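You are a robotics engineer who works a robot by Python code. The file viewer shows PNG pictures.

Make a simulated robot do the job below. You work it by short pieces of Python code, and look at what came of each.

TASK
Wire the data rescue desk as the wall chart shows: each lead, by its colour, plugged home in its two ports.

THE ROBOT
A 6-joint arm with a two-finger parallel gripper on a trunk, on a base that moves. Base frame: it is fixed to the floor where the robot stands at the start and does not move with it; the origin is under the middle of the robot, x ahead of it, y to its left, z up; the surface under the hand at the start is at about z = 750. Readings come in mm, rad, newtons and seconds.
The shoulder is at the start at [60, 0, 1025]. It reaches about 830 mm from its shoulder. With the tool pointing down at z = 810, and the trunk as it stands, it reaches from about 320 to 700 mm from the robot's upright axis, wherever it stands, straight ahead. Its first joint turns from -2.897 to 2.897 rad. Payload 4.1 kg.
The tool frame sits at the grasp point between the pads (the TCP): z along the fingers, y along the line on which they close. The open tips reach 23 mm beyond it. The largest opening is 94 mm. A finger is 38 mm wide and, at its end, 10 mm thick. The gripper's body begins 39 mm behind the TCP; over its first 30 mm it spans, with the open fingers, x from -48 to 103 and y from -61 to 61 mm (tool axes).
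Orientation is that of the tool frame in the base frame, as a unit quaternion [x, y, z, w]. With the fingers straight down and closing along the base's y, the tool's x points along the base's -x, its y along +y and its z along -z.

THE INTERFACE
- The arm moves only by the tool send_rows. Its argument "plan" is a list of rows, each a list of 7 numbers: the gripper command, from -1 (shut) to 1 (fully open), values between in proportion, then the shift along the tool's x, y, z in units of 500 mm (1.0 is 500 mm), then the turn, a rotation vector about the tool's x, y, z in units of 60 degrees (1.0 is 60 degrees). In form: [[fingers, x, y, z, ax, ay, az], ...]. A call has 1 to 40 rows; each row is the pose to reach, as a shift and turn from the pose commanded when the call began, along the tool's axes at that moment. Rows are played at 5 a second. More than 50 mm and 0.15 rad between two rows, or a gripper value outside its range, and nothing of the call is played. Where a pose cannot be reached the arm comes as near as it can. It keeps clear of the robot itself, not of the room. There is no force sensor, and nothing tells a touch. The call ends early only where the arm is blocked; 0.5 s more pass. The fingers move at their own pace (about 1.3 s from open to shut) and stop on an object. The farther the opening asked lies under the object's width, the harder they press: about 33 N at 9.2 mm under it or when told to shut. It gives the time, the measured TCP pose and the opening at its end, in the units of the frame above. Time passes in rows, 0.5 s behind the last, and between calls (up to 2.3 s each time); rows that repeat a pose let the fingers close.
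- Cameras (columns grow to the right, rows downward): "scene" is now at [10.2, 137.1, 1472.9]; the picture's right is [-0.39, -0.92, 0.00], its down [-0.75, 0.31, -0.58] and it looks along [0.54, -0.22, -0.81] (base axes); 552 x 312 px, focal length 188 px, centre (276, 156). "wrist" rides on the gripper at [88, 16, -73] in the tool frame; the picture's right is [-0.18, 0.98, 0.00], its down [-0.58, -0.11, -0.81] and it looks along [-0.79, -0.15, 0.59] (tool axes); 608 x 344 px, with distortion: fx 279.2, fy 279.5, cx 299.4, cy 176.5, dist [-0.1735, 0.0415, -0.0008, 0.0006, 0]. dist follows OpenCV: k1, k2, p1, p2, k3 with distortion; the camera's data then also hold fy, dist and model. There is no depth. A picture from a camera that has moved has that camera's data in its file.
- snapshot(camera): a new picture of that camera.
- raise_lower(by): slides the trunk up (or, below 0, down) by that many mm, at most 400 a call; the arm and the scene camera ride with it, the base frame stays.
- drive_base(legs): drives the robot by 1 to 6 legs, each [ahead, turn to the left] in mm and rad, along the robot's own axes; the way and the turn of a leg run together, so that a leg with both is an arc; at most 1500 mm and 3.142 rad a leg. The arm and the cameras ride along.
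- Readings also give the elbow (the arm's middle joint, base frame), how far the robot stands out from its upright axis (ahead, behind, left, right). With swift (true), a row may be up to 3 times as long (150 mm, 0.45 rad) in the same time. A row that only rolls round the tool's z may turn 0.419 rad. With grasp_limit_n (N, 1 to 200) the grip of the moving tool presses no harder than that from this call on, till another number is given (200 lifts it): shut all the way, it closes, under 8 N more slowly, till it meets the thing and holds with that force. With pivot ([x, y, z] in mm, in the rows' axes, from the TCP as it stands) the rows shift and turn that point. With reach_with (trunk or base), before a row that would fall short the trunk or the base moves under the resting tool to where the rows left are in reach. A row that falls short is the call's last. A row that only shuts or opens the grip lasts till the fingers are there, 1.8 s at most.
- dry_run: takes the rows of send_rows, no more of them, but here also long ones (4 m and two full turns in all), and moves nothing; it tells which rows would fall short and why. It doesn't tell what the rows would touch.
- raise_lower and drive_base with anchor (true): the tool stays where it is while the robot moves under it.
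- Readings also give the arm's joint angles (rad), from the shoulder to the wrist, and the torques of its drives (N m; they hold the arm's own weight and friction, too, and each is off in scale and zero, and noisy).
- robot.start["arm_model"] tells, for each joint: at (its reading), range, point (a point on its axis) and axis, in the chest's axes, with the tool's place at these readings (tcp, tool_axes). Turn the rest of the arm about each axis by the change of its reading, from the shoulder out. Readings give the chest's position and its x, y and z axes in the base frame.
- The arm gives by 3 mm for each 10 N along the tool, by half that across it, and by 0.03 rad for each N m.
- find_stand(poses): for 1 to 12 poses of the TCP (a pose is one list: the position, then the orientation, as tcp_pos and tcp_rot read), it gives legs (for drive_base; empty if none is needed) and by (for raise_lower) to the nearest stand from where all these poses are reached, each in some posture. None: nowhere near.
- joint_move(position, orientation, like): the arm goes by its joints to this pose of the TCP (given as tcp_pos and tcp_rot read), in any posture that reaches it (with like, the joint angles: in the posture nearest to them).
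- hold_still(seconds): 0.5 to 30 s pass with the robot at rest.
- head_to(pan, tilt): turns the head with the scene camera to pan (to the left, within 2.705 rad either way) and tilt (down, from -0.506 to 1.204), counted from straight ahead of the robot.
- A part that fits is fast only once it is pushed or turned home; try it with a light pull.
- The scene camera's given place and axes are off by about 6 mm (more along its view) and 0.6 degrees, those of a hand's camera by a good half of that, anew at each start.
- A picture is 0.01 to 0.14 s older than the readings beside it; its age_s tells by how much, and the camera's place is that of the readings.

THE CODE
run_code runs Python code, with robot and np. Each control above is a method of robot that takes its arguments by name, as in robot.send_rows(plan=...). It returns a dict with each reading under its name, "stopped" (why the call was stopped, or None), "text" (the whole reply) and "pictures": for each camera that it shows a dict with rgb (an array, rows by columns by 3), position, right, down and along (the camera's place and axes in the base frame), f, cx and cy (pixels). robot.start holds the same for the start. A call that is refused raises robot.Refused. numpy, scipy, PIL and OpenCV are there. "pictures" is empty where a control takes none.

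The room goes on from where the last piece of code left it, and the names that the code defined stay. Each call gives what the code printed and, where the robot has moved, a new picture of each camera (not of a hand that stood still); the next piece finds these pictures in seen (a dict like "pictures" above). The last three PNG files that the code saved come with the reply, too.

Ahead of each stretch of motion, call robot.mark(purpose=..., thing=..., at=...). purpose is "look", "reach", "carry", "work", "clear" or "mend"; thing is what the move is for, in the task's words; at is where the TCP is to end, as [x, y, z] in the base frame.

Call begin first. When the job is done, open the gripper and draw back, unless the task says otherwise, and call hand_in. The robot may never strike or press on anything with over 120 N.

Request:
begin()

```text
The code runs in /workdir/runs/start0.
time: 0.0
tcp_pos: [258.1, -315.2, 1093.1]
tcp_rot: [0.001, 1.0, 0.0, 0.0]
opening: 94.2
joint angles: [1.009, 0.012, 0.0, 1.866, 0.0, 1.264, -1.009]
joint torques: [0.08, -13.42, -0.17, -4.91, -0.05, -0.03, 0.0]
elbow: [80.4, -30.9, 1335.6]
trunk travel left (down, up): [-455.0, 135.0]
robot x, y, heading: [3.8, 2.0, -0.002]
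stands out: [310.0, 255.0, 270.0, 376.0]
chest position: [-0.0, 0.1, 1025.7]
chest axes: [[1.0, 0.0, 0.0], [0.0, 1.0, 0.0], [0.0, 0.0, 1.0]]
head pan, tilt: [-0.396, 0.951]
at 0 s; pictures: scene, wrist
```

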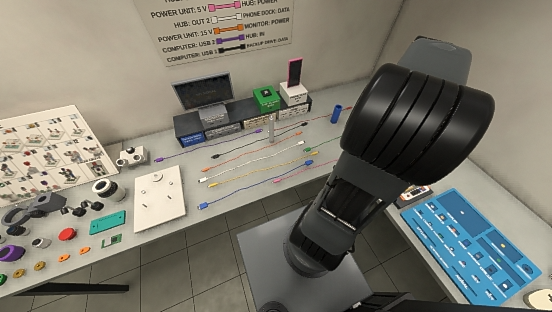

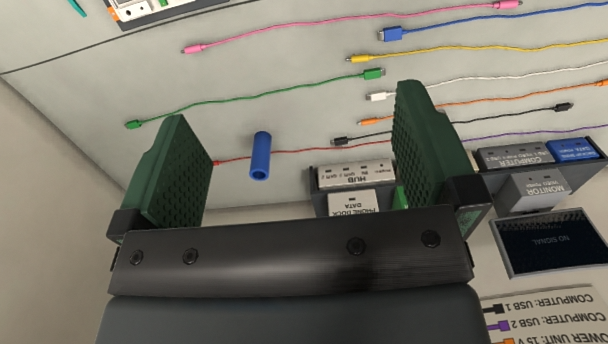

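```python
import cv2, json
from PIL import Image
s=robot.start
for k,v in s.items():
    if k not in('pictures',): print(k, v)
for c,p in s['pictures'].items():
    print(c,{k:(v if k!='rgb' else v.shape) for k,v in p.items()})
def up(img,name,k=3,box=None):
    if box is not None:
        x0,y0,x1,y1=box; img=img[y0:y1,x0:x1]
    im=cv2.resize(img,None,fx=k,fy=k,interpolation=cv2.INTER_CUBIC)
    Image.fromarray(im).save(name)
up(s['pictures']['scene']['rgb'],'a.png',5,(130,0,380,220))
up(s['pictures']['wrist']['rgb'][::-1,::-1].copy(),'b.png',3)
```

```text
stopped None
text time: 0.0
tcp_pos: [258.1, -315.2, 1093.1]
tcp_rot: [0.001, 1.0, 0.0, 0.0]
opening: 94.2
joint angles: [1.009, 0.012, 0.0, 1.866, 0.0, 1.264, -1.009]
joint torques: [0.08, -13.42, -0.17, -4.91, -0.05, -0.03, 0.0]
elbow: [80.4, -30.9, 1335.6]
trunk travel left (down, up): [-455.0, 135.0]
robot x, y, heading: [3.8, 2.0, -0.002]
stands out: [310.0, 255.0, 270.0, 376.0]
chest position: [-0.0, 0.1, 1025.7]
chest axes: [[1.0, 0.0, 0.0], [0.0, 1.0, 0.0], [0.0, 0.0, 1.0]]
head pan, tilt: [-0.396, 0.951]
time 0.0
tcp_pos [258.1, -315.2, 1093.1]
tcp_rot [0.001, 1.0, 0.0, 0.0]
opening 94.2
joint angles [1.009, 0.012, 0.0, 1.866, 0.0, 1.264, -1.009]
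joint torques [0.08, -13.42, -0.17, -4.91, -0.05, -0.03, 0.0]
elbow [80.4, -30.9, 1335.6]
trunk travel left (down, up) [-455.0, 135.0]
robot x, y, heading [3.8, 2.0, -0.002]
stands out [310.0, 255.0, 270.0, 376.0]
chest position [-0.0, 0.1, 1025.7]
chest axes [[1.0, 0.0, 0.0], [0.0, 1.0, 0.0], [0.0, 0.0, 1.0]]
head pan, tilt [-0.396, 0.951]
arm_model {'at': [1.0081, 0.01222, 0.0, 1.86628, 0.0, 1.26309, -1.00793], 'range': [[-2.86234, 2.86234], [-1.46608, 2.05949], [0.0, 0.0], [0.03491, 2.56563], [-2.86234, 2.86234], [-2.00713, 2.00713], [-3.00197, 3.00197]], 'point': [[60.0, 0.0, -160.8], [60.0, 0.0, 0.1], [60.6, -1.0, 93.7], [81.4, -33.8, 311.8], [142.0, -130.0, 313.7], [258.5, -314.7, 244.3], [258.5, -314.7, 174.3]], 'axis': [[0.0, 0.0, -1.0], [0.8458, 0.5335, 0.0], [0.0, 0.0, 0.0], [0.8458, 0.5335, 0.0], [0.5084, -0.8061, -0.3029], [0.8458, 0.5335, -0.0001], [-0.0001, 0.0, -1.0]], 'slides': [False, False, False, False, False, False, False], 'tcp': [258.5, -314.7, 67.3], 'tool_axes': [[-1.0, 0.0001, 0.0001], [0.0001, 1.0, 0.0], [-0.0001, 0.0, -1.0]]}
scene {'position': array([  10.2,  137.1, 1472.9]), 'right': array([-0.3856, -0.9227,  0.    ]), 'down': array([-0.7509,  0.3138, -0.5811]), 'along': array([ 0.5362, -0.224 , -0.8138]), 'f': 187.5, 'cx': 276.0, 'cy': 156.0, 'age_s': 0.023, 'rgb': (312, 552, 3)}
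wrist {'position': array([ 170.3, -298.5, 1165.5]), 'right': array([0.1847, 0.9828, 0.0017]), 'down': array([ 0.5816, -0.1106,  0.8059]), 'along': array([ 0.7922, -0.1479, -0.5922]), 'f': 279.2, 'cx': 299.4, 'cy': 176.5, 'fy': 279.5, 'dist': array([-0.1735,  0.0415, -0.0008,  0.0006,  0.    ]), 'model': 'radial', 'age_s': 0.024, 'rgb': (344, 608, 3)}
at 0 s; pictures: a.png, b.png
```

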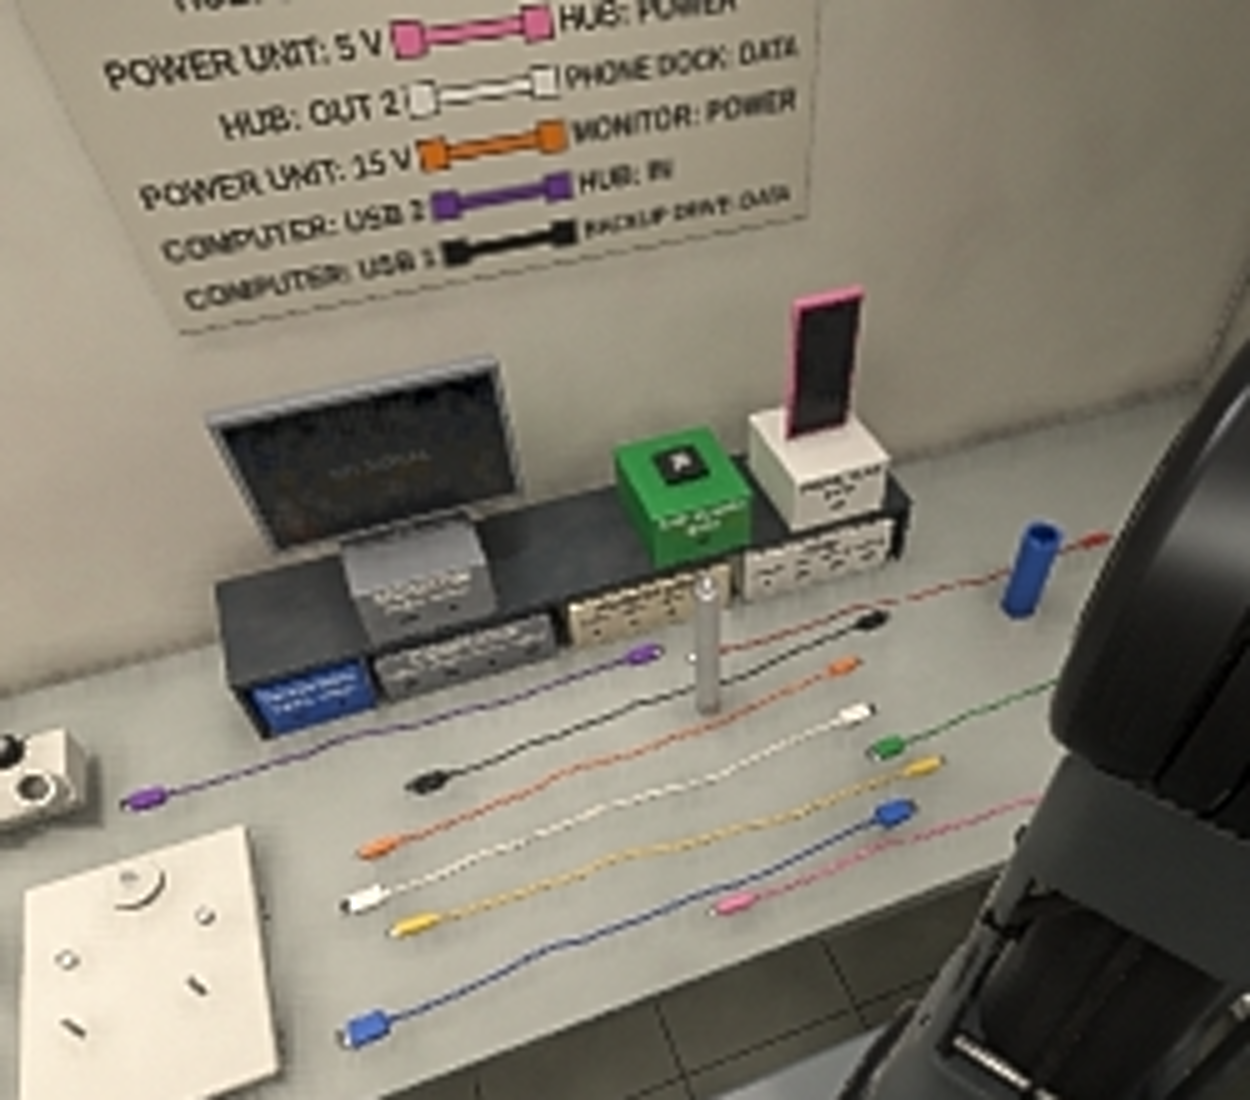

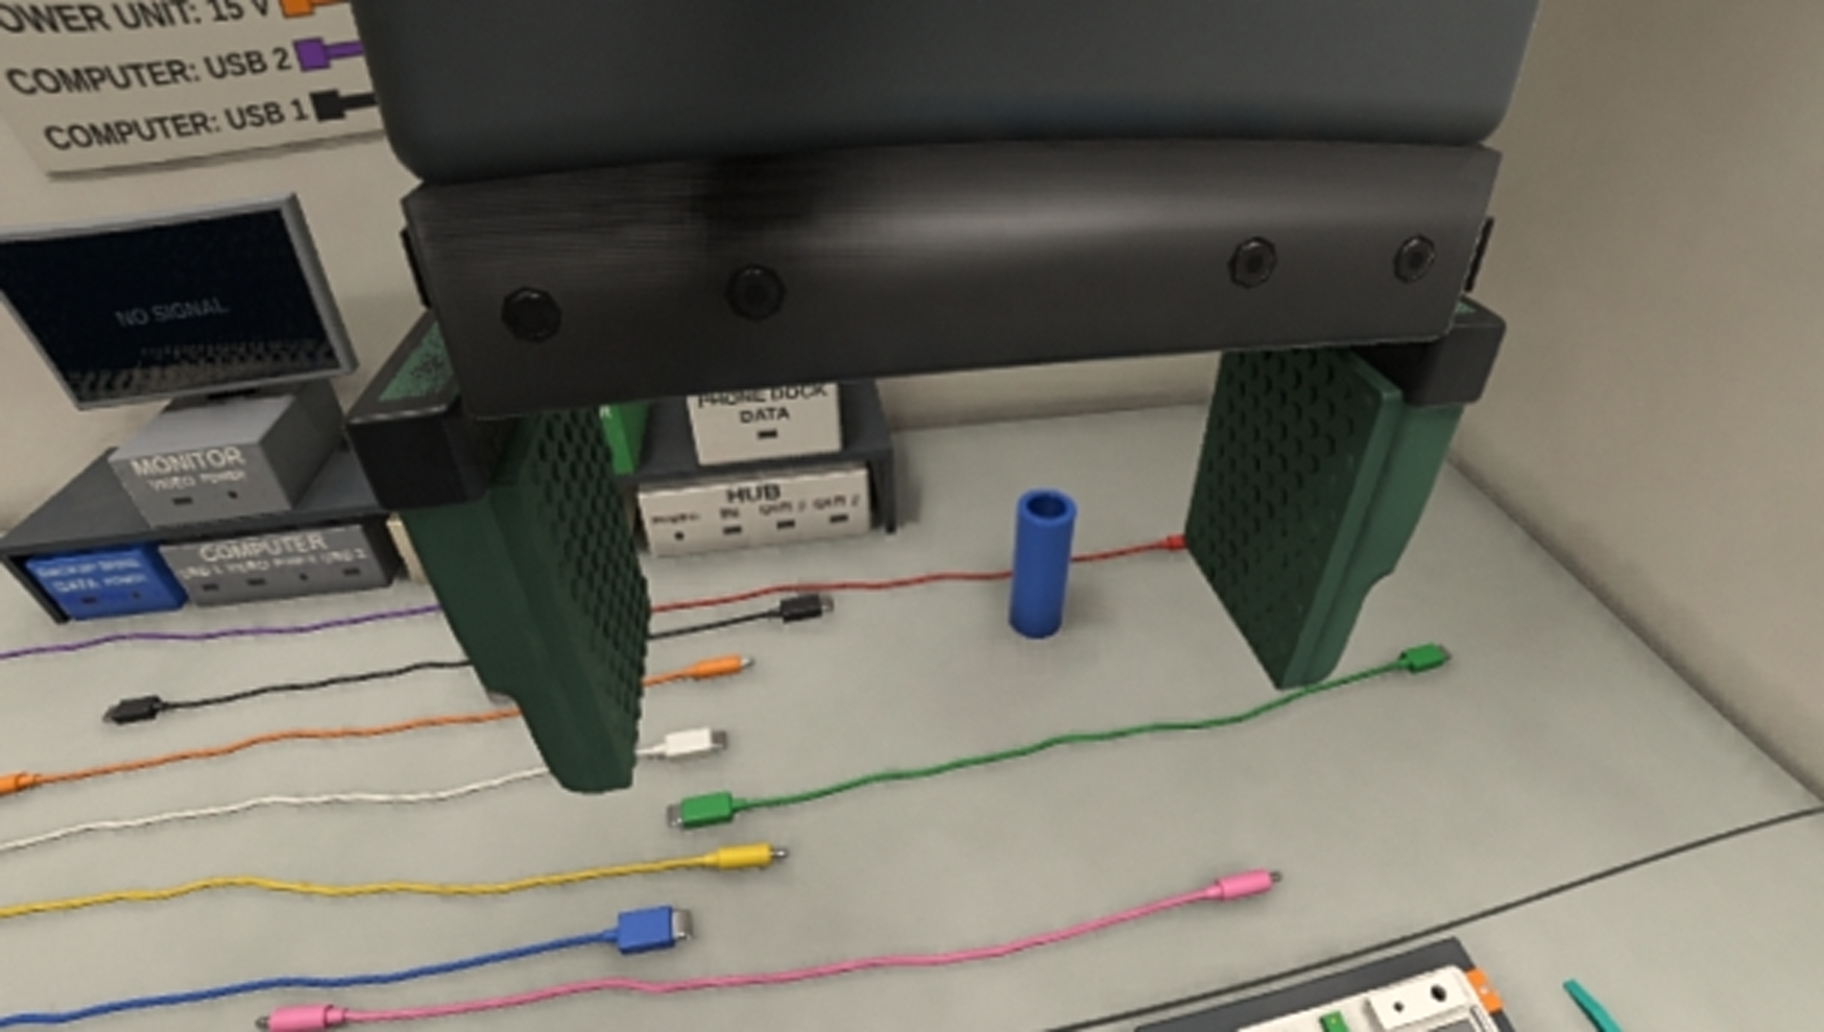

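```python
robot.mark(purpose="look",thing="wall chart",at=[258,-315,1093])
r=robot.head_to(pan=-0.15,tilt=0.35)
print(r['text'])
p=robot.snapshot(camera='scene')['pictures']['scene']
P_chart=p
up(p['rgb'],'a.png',3)
```

```text
time: 1.4
tcp_pos: [258.1, -315.2, 1093.1]
tcp_rot: [0.001, 1.0, 0.0, 0.0]
opening: 94.2
joint angles: [1.009, 0.012, 0.0, 1.866, 0.0, 1.264, -1.009]
joint torques: [-0.03, -13.46, -0.37, -4.94, -0.05, 0.01, -0.03]
elbow: [80.4, -30.9, 1335.6]
trunk travel left (down, up): [-455.0, 135.0]
robot x, y, heading: [3.8, 2.0, -0.002]
stands out: [310.0, 255.0, 275.0, 376.0]
chest position: [-0.0, 0.1, 1025.7]
chest axes: [[1.0, 0.0, 0.0], [0.0, 1.0, 0.0], [0.0, 0.0, 1.0]]
head pan, tilt: [-0.15, 0.351]
at 1 s; pictures: scene, wrist, a.png
```

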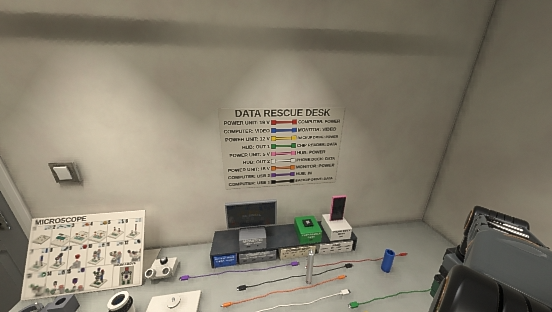

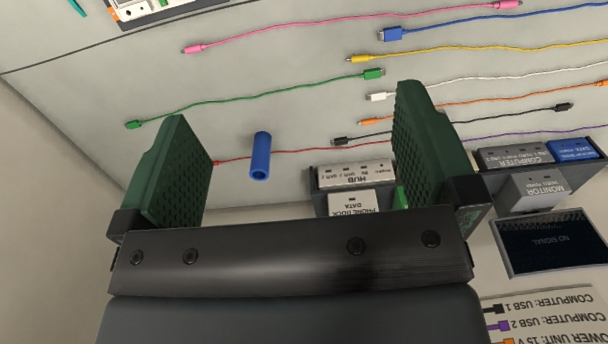

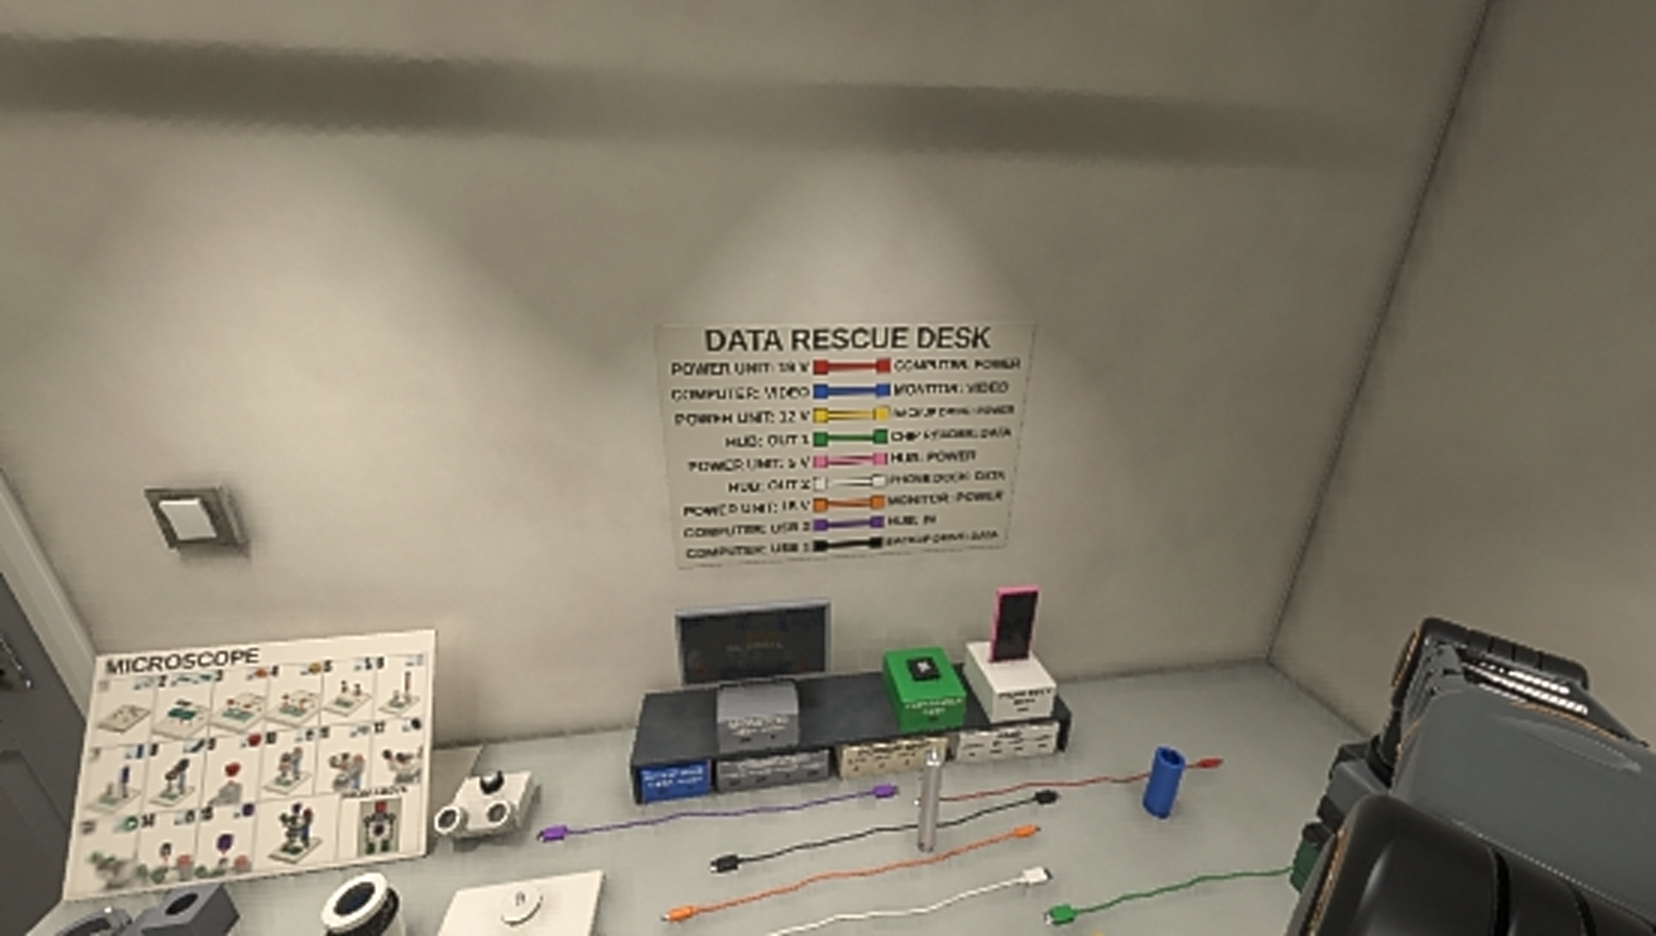

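```python
acc=[]
for i in range(6):
    acc.append(robot.snapshot(camera='scene')['pictures']['scene']['rgb'].astype(float))
print([np.abs(a-acc[0]).mean() for a in acc])
m=np.mean(acc,0).astype(np.uint8)
up(m,'a.png',11,(215,103,350,193))
up(m,'b.png',8,(200,190,420,312))
```

```text
[np.float64(0.0), np.float64(0.7998207760436021), np.float64(0.7981795026631984), np.float64(0.7988801405920971), np.float64(0.7996040040876997), np.float64(0.7992865880094141)]
at 1 s; pictures: a.png, b.png
```

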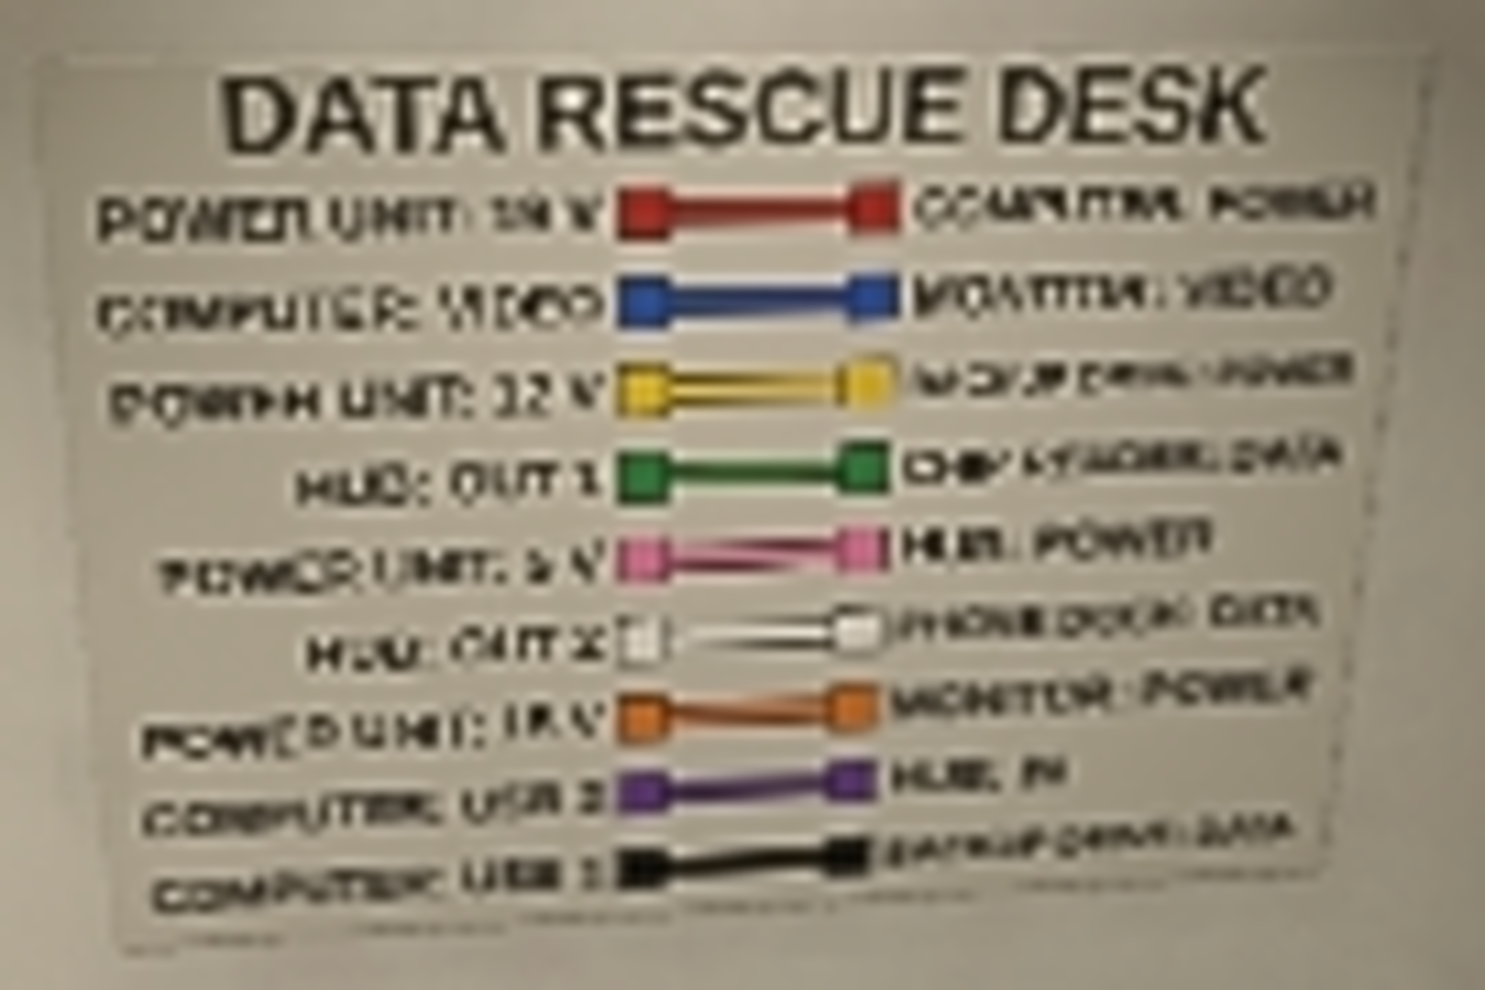

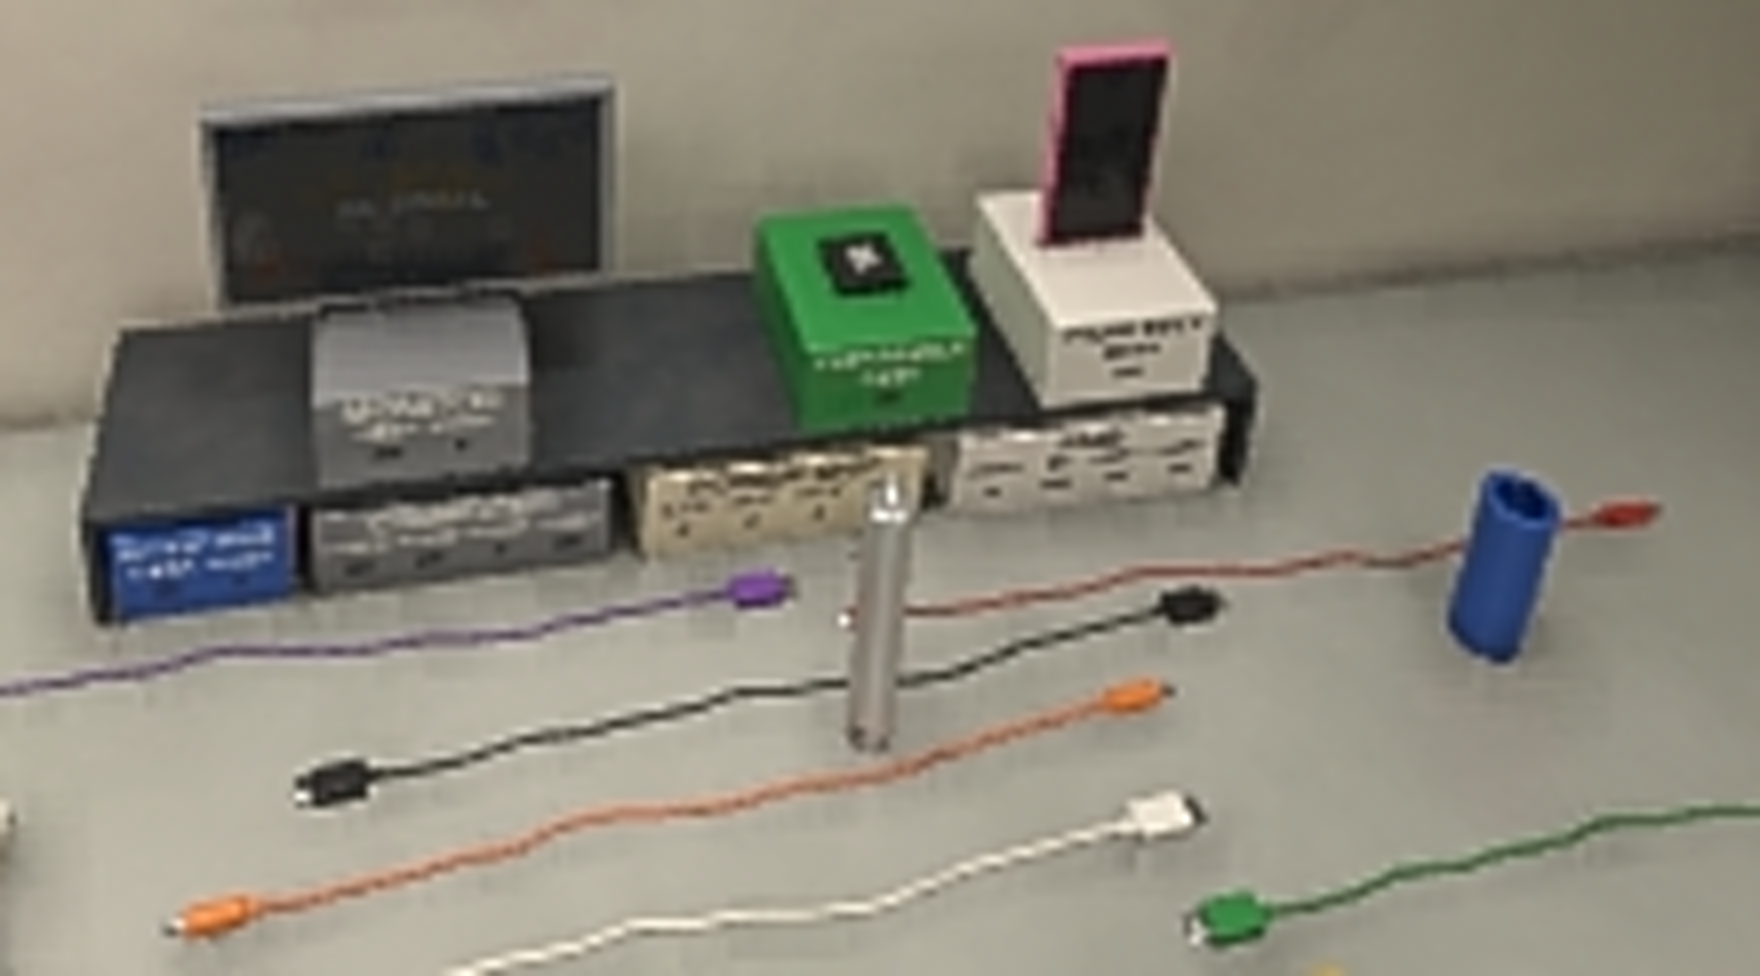

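```python
robot.mark(purpose="look",thing="leads and ports on the desk",at=[258,-315,1093])
r=robot.head_to(pan=-0.3,tilt=0.95)
def snap(c,n=4):
    ps=[robot.snapshot(camera=c)['pictures'][c] for i in range(n)]
    p=dict(ps[-1]); p['rgb']=np.mean([q['rgb'].astype(float) for q in ps],0).round().astype(np.uint8); return p
def proj(p,X):
    X=np.asarray(X,float); d=X-p['position']
    x=d@p['right']/(d@p['along']); y=d@p['down']/(d@p['along'])
    if 'dist' in p:
        k1,k2,p1,p2,k3=p['dist']; r2=x*x+y*y; f=1+k1*r2+k2*r2**2+k3*r2**3
        x,y=x*f+2*p1*x*y+p2*(r2+2*x*x), y*f+p1*(r2+2*y*y)+2*p2*x*y
    return np.stack([p['cx']+p['f']*x,p['cy']+p.get('fy',p['f'])*y],-1)
def ray(p,uv):
    u,v=uv
    x=(u-p['cx'])/p['f']; y=(v-p['cy'])/p.get('fy',p['f'])
    if 'dist' in p:
        x0,y0=x,y;k1,k2,p1,p2,k3=p['dist']
        for i in range(30):
            r2=x*x+y*y; f=1+k1*r2+k2*r2**2+k3*r2**3
            x=(x0-2*p1*x*y-p2*(r2+2*x*x))/f; y=(y0-p1*(r2+2*y*y)-2*p2*x*y)/f
    d=p['along']+x*p['right']+y*p['down']; return d/np.linalg.norm(d)
def onplane(p,uv,ax,val):
    d=ray(p,uv); return p['position']+d*(val-p['position'][ax])/d[ax]
def tri(obs):
    A=np.zeros((3,3));b=np.zeros(3)
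    for p,uv in obs:
        d=ray(p,uv);M=np.eye(3)-np.outer(d,d);A+=M;b+=M@p['position']
    X=np.linalg.solve(A,b); return X,[np.round(proj(p,X)-uv,1) for p,uv in obs]
def plan(p,z,xr,yr,k,name=None,grid=50):
    xs=np.arange(xr[1],xr[0],-1/k); ys=np.arange(yr[1],yr[0],-1/k)
    X,Y=np.meshgrid(xs,ys,indexing='ij'); P=np.stack([X,Y,np.full_like(X,z)],-1)
    uv=proj(p,P).astype(np.float32)-0.5
    uv[(P-p['position'])@p['along']<=0]=-10
    im=cv2.remap(p['rgb'],uv[...,0],uv[...,1],cv2.INTER_CUBIC)
    if grid:
        ov=im.copy()
        for x in np.arange(np.ceil(xr[0]/grid)*grid,xr[1],grid):
            j=int((xr[1]-x)*k); cv2.line(ov,(0,j),(im.shape[1],j),(0,255,255),1); cv2.putText(im,str(int(x)),(2,j-2),0,0.45,(255,0,0),1);cv2.putText(ov,str(int(x)),(2,j-2),0,0.45,(255,0,0),1)
        for y in np.arange(np.ceil(yr[0]/grid)*grid,yr[1],grid):
            j=int((yr[1]-y)*k); cv2.line(ov,(j,0),(j,im.shape[0]),(0,255,255),1); cv2.putText(im,str(int(y)),(j+2,12),0,0.45,(255,0,0),1);cv2.putText(ov,str(int(y)),(j+2,12),0,0.45,(255,0,0),1)
        im=cv2.addWeighted(im,0.75,ov,0.25,0)
    if name: Image.fromarray(im).save(name)
    return im
S1=snap('scene'); W0=snap('wrist')
plan(S1,752,(200,950),(-800,450),1.4,'a.png'); plan(W0,752,(200,950),(-800,450),1.4,'b.png')
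print(S1['position'])
```

```text
[  12.8  143.9 1473.1]
at 3 s; pictures: scene, wrist, a.png, b.png
```

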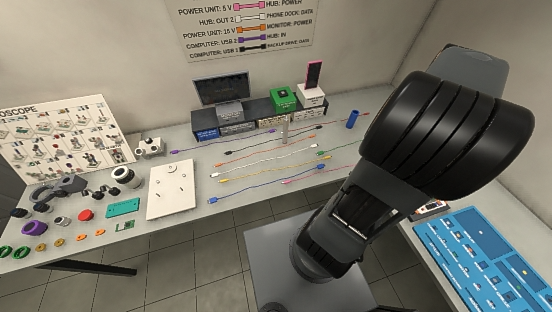

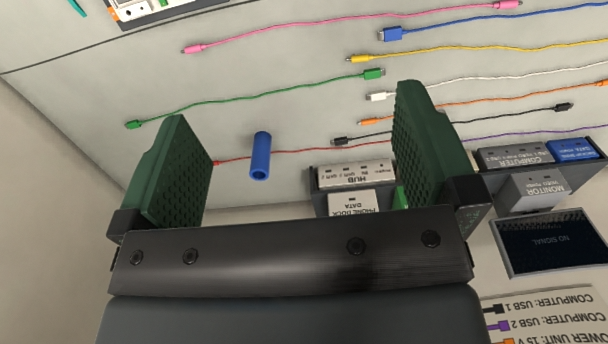

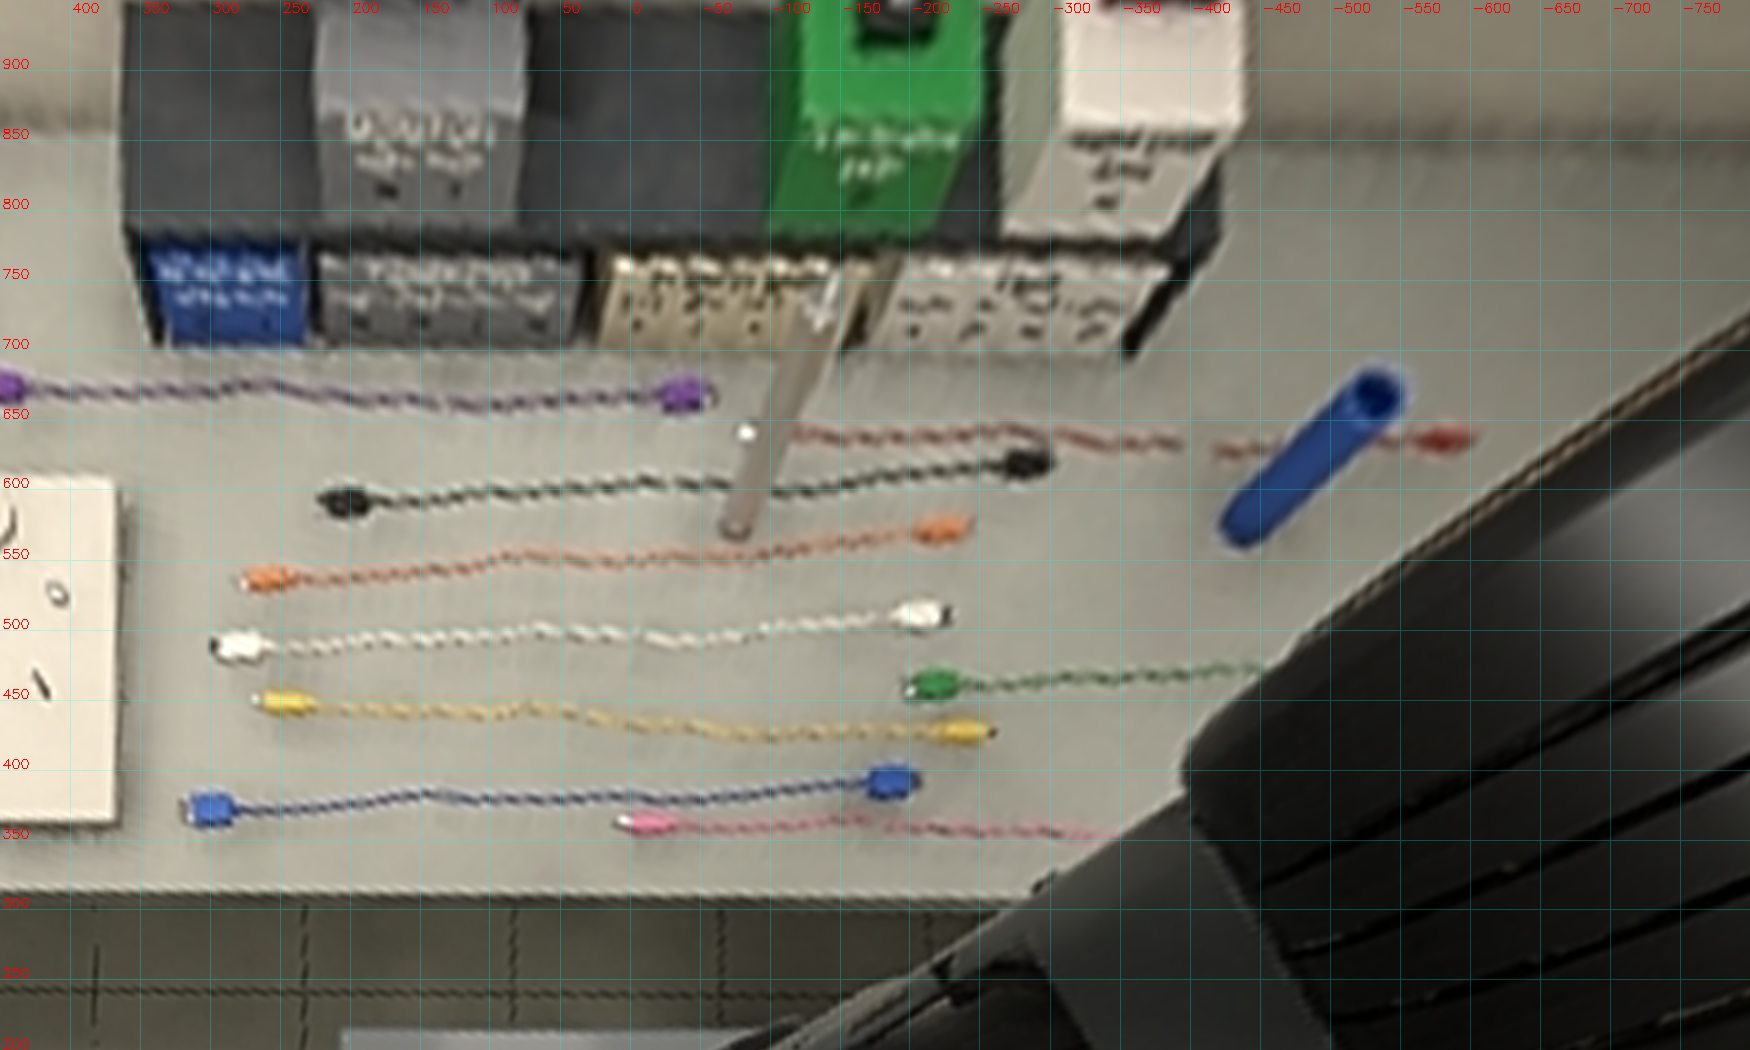

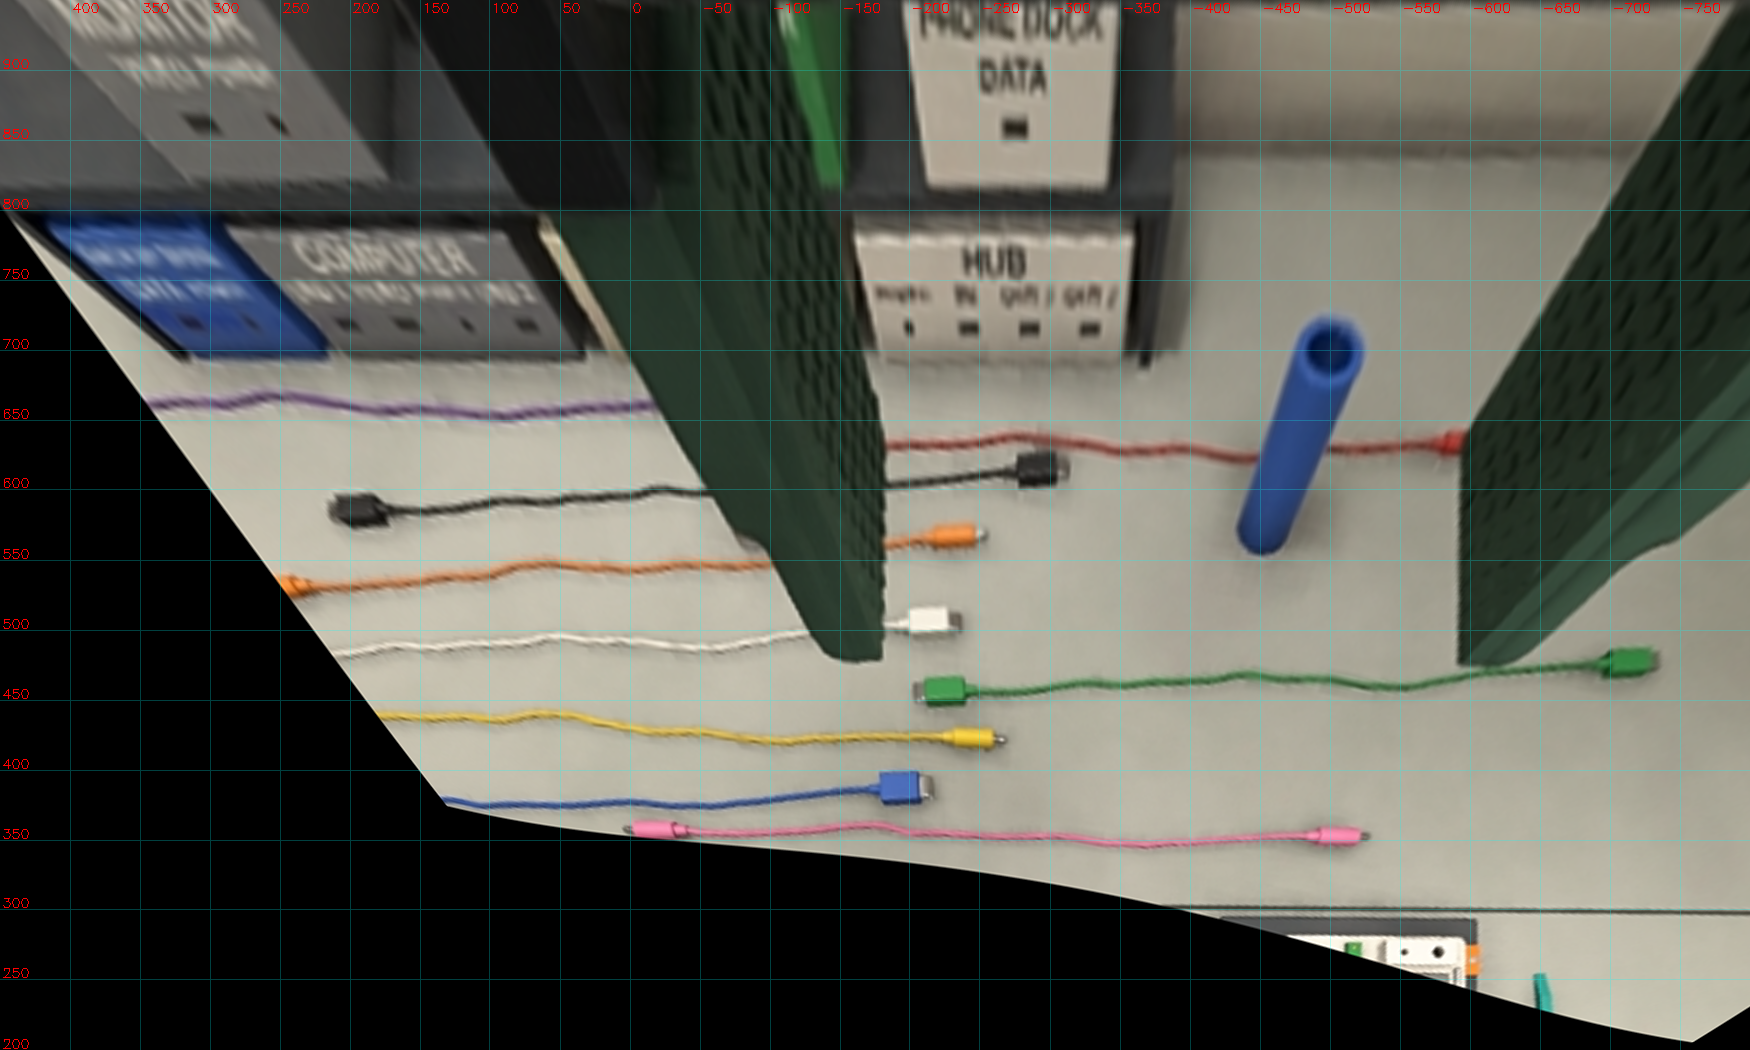

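```python
from scipy.spatial.transform import Rotation as Rot
st=robot.start
R0=Rot.from_quat(st['tcp_rot']).as_matrix(); T0=np.array(st['tcp_pos'])
def totool(p,T,R):
    q=dict(p); q['position']=R.T@(p['position']-T)
    for k in('right','down','along'): q[k]=R.T@p[k]
    return q
Wt=totool(W0,T0,R0); print({k:Wt[k] for k in('position','right','down','along')})
k=3
im=cv2.resize(W0['rgb'],None,fx=k,fy=k,interpolation=cv2.INTER_CUBIC)
def poly(im,p,pts,k,col,off=(0,0)):
    pts=np.array(pts,float); L=[]
    for a,b in zip(pts[:-1],pts[1:]): L+= [a+(b-a)*t for t in np.linspace(0,1,10)]
    uv=(proj(p,np.array(L))-off)*k-0.5
    cv2.polylines(im,[(uv*16).astype(np.int32)],False,col,1,cv2.LINE_AA,4)
for s_ in(1,-1):
    poly(im,Wt,[[19,47*s_,-23],[19,47*s_,23],[-19,47*s_,23],[-19,47*s_,-23]],k,(255,0,0))
    poly(im,Wt,[[19,47*s_,23],[19,57*s_,23],[19,57*s_,0]],k,(255,255,0))
for x in(20,30,40,48):
    poly(im,Wt,[[x,61,-69],[x,61,-39],[x,-61,-39],[x,-61,-69]],k,(0,255,255))
Image.fromarray(im).save('a.png')
def front(p,x,yr,zr,k,name=None,grid=20):
    zs=np.arange(zr[1],zr[0],-1/k); ys=np.arange(yr[1],yr[0],-1/k)
    Z,Y=np.meshgrid(zs,ys,indexing='ij'); P=np.stack([np.full_like(Z,x),Y,Z],-1)
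    uv=proj(p,P).astype(np.float32)-0.5
    im=cv2.remap(p['rgb'],uv[...,0],uv[...,1],cv2.INTER_CUBIC)
    if grid:
        for z in np.arange(np.ceil(zr[0]/grid)*grid,zr[1],grid):
            j=int((zr[1]-z)*k); cv2.line(im,(0,j),(10,j),(0,255,255),1); cv2.putText(im,str(int(z)),(12,j+4),0,0.4,(255,0,0),1)
        for y in np.arange(np.ceil(yr[0]/grid)*grid,yr[1],grid):
            j=int((yr[1]-y)*k); cv2.line(im,(j,0),(j,10),(0,255,255),1); cv2.putText(im,str(int(y)),(j-12,22),0,0.4,(255,0,0),1)
    if name: Image.fromarray(im).save(name)
    return im
a=front(W0,695,(-390,370),(730,910),2.4); b=front(S1,703,(-390,370),(730,910),2.4)
Image.fromarray(np.vstack([a,b])).save('b.png')
up(S1['rgb'],'c.png',10,(260,100,380,160))
```

```text
{'position': array([ 87.83322437,  16.52436678, -72.4       ]), 'right': array([-0.18273403,  0.98316743, -0.0017    ]), 'down': array([-0.58192004, -0.10943638, -0.8059    ]), 'along': array([-0.79249422, -0.14631531,  0.5922    ])}
at 3 s; pictures: a.png, b.png, c.png
```

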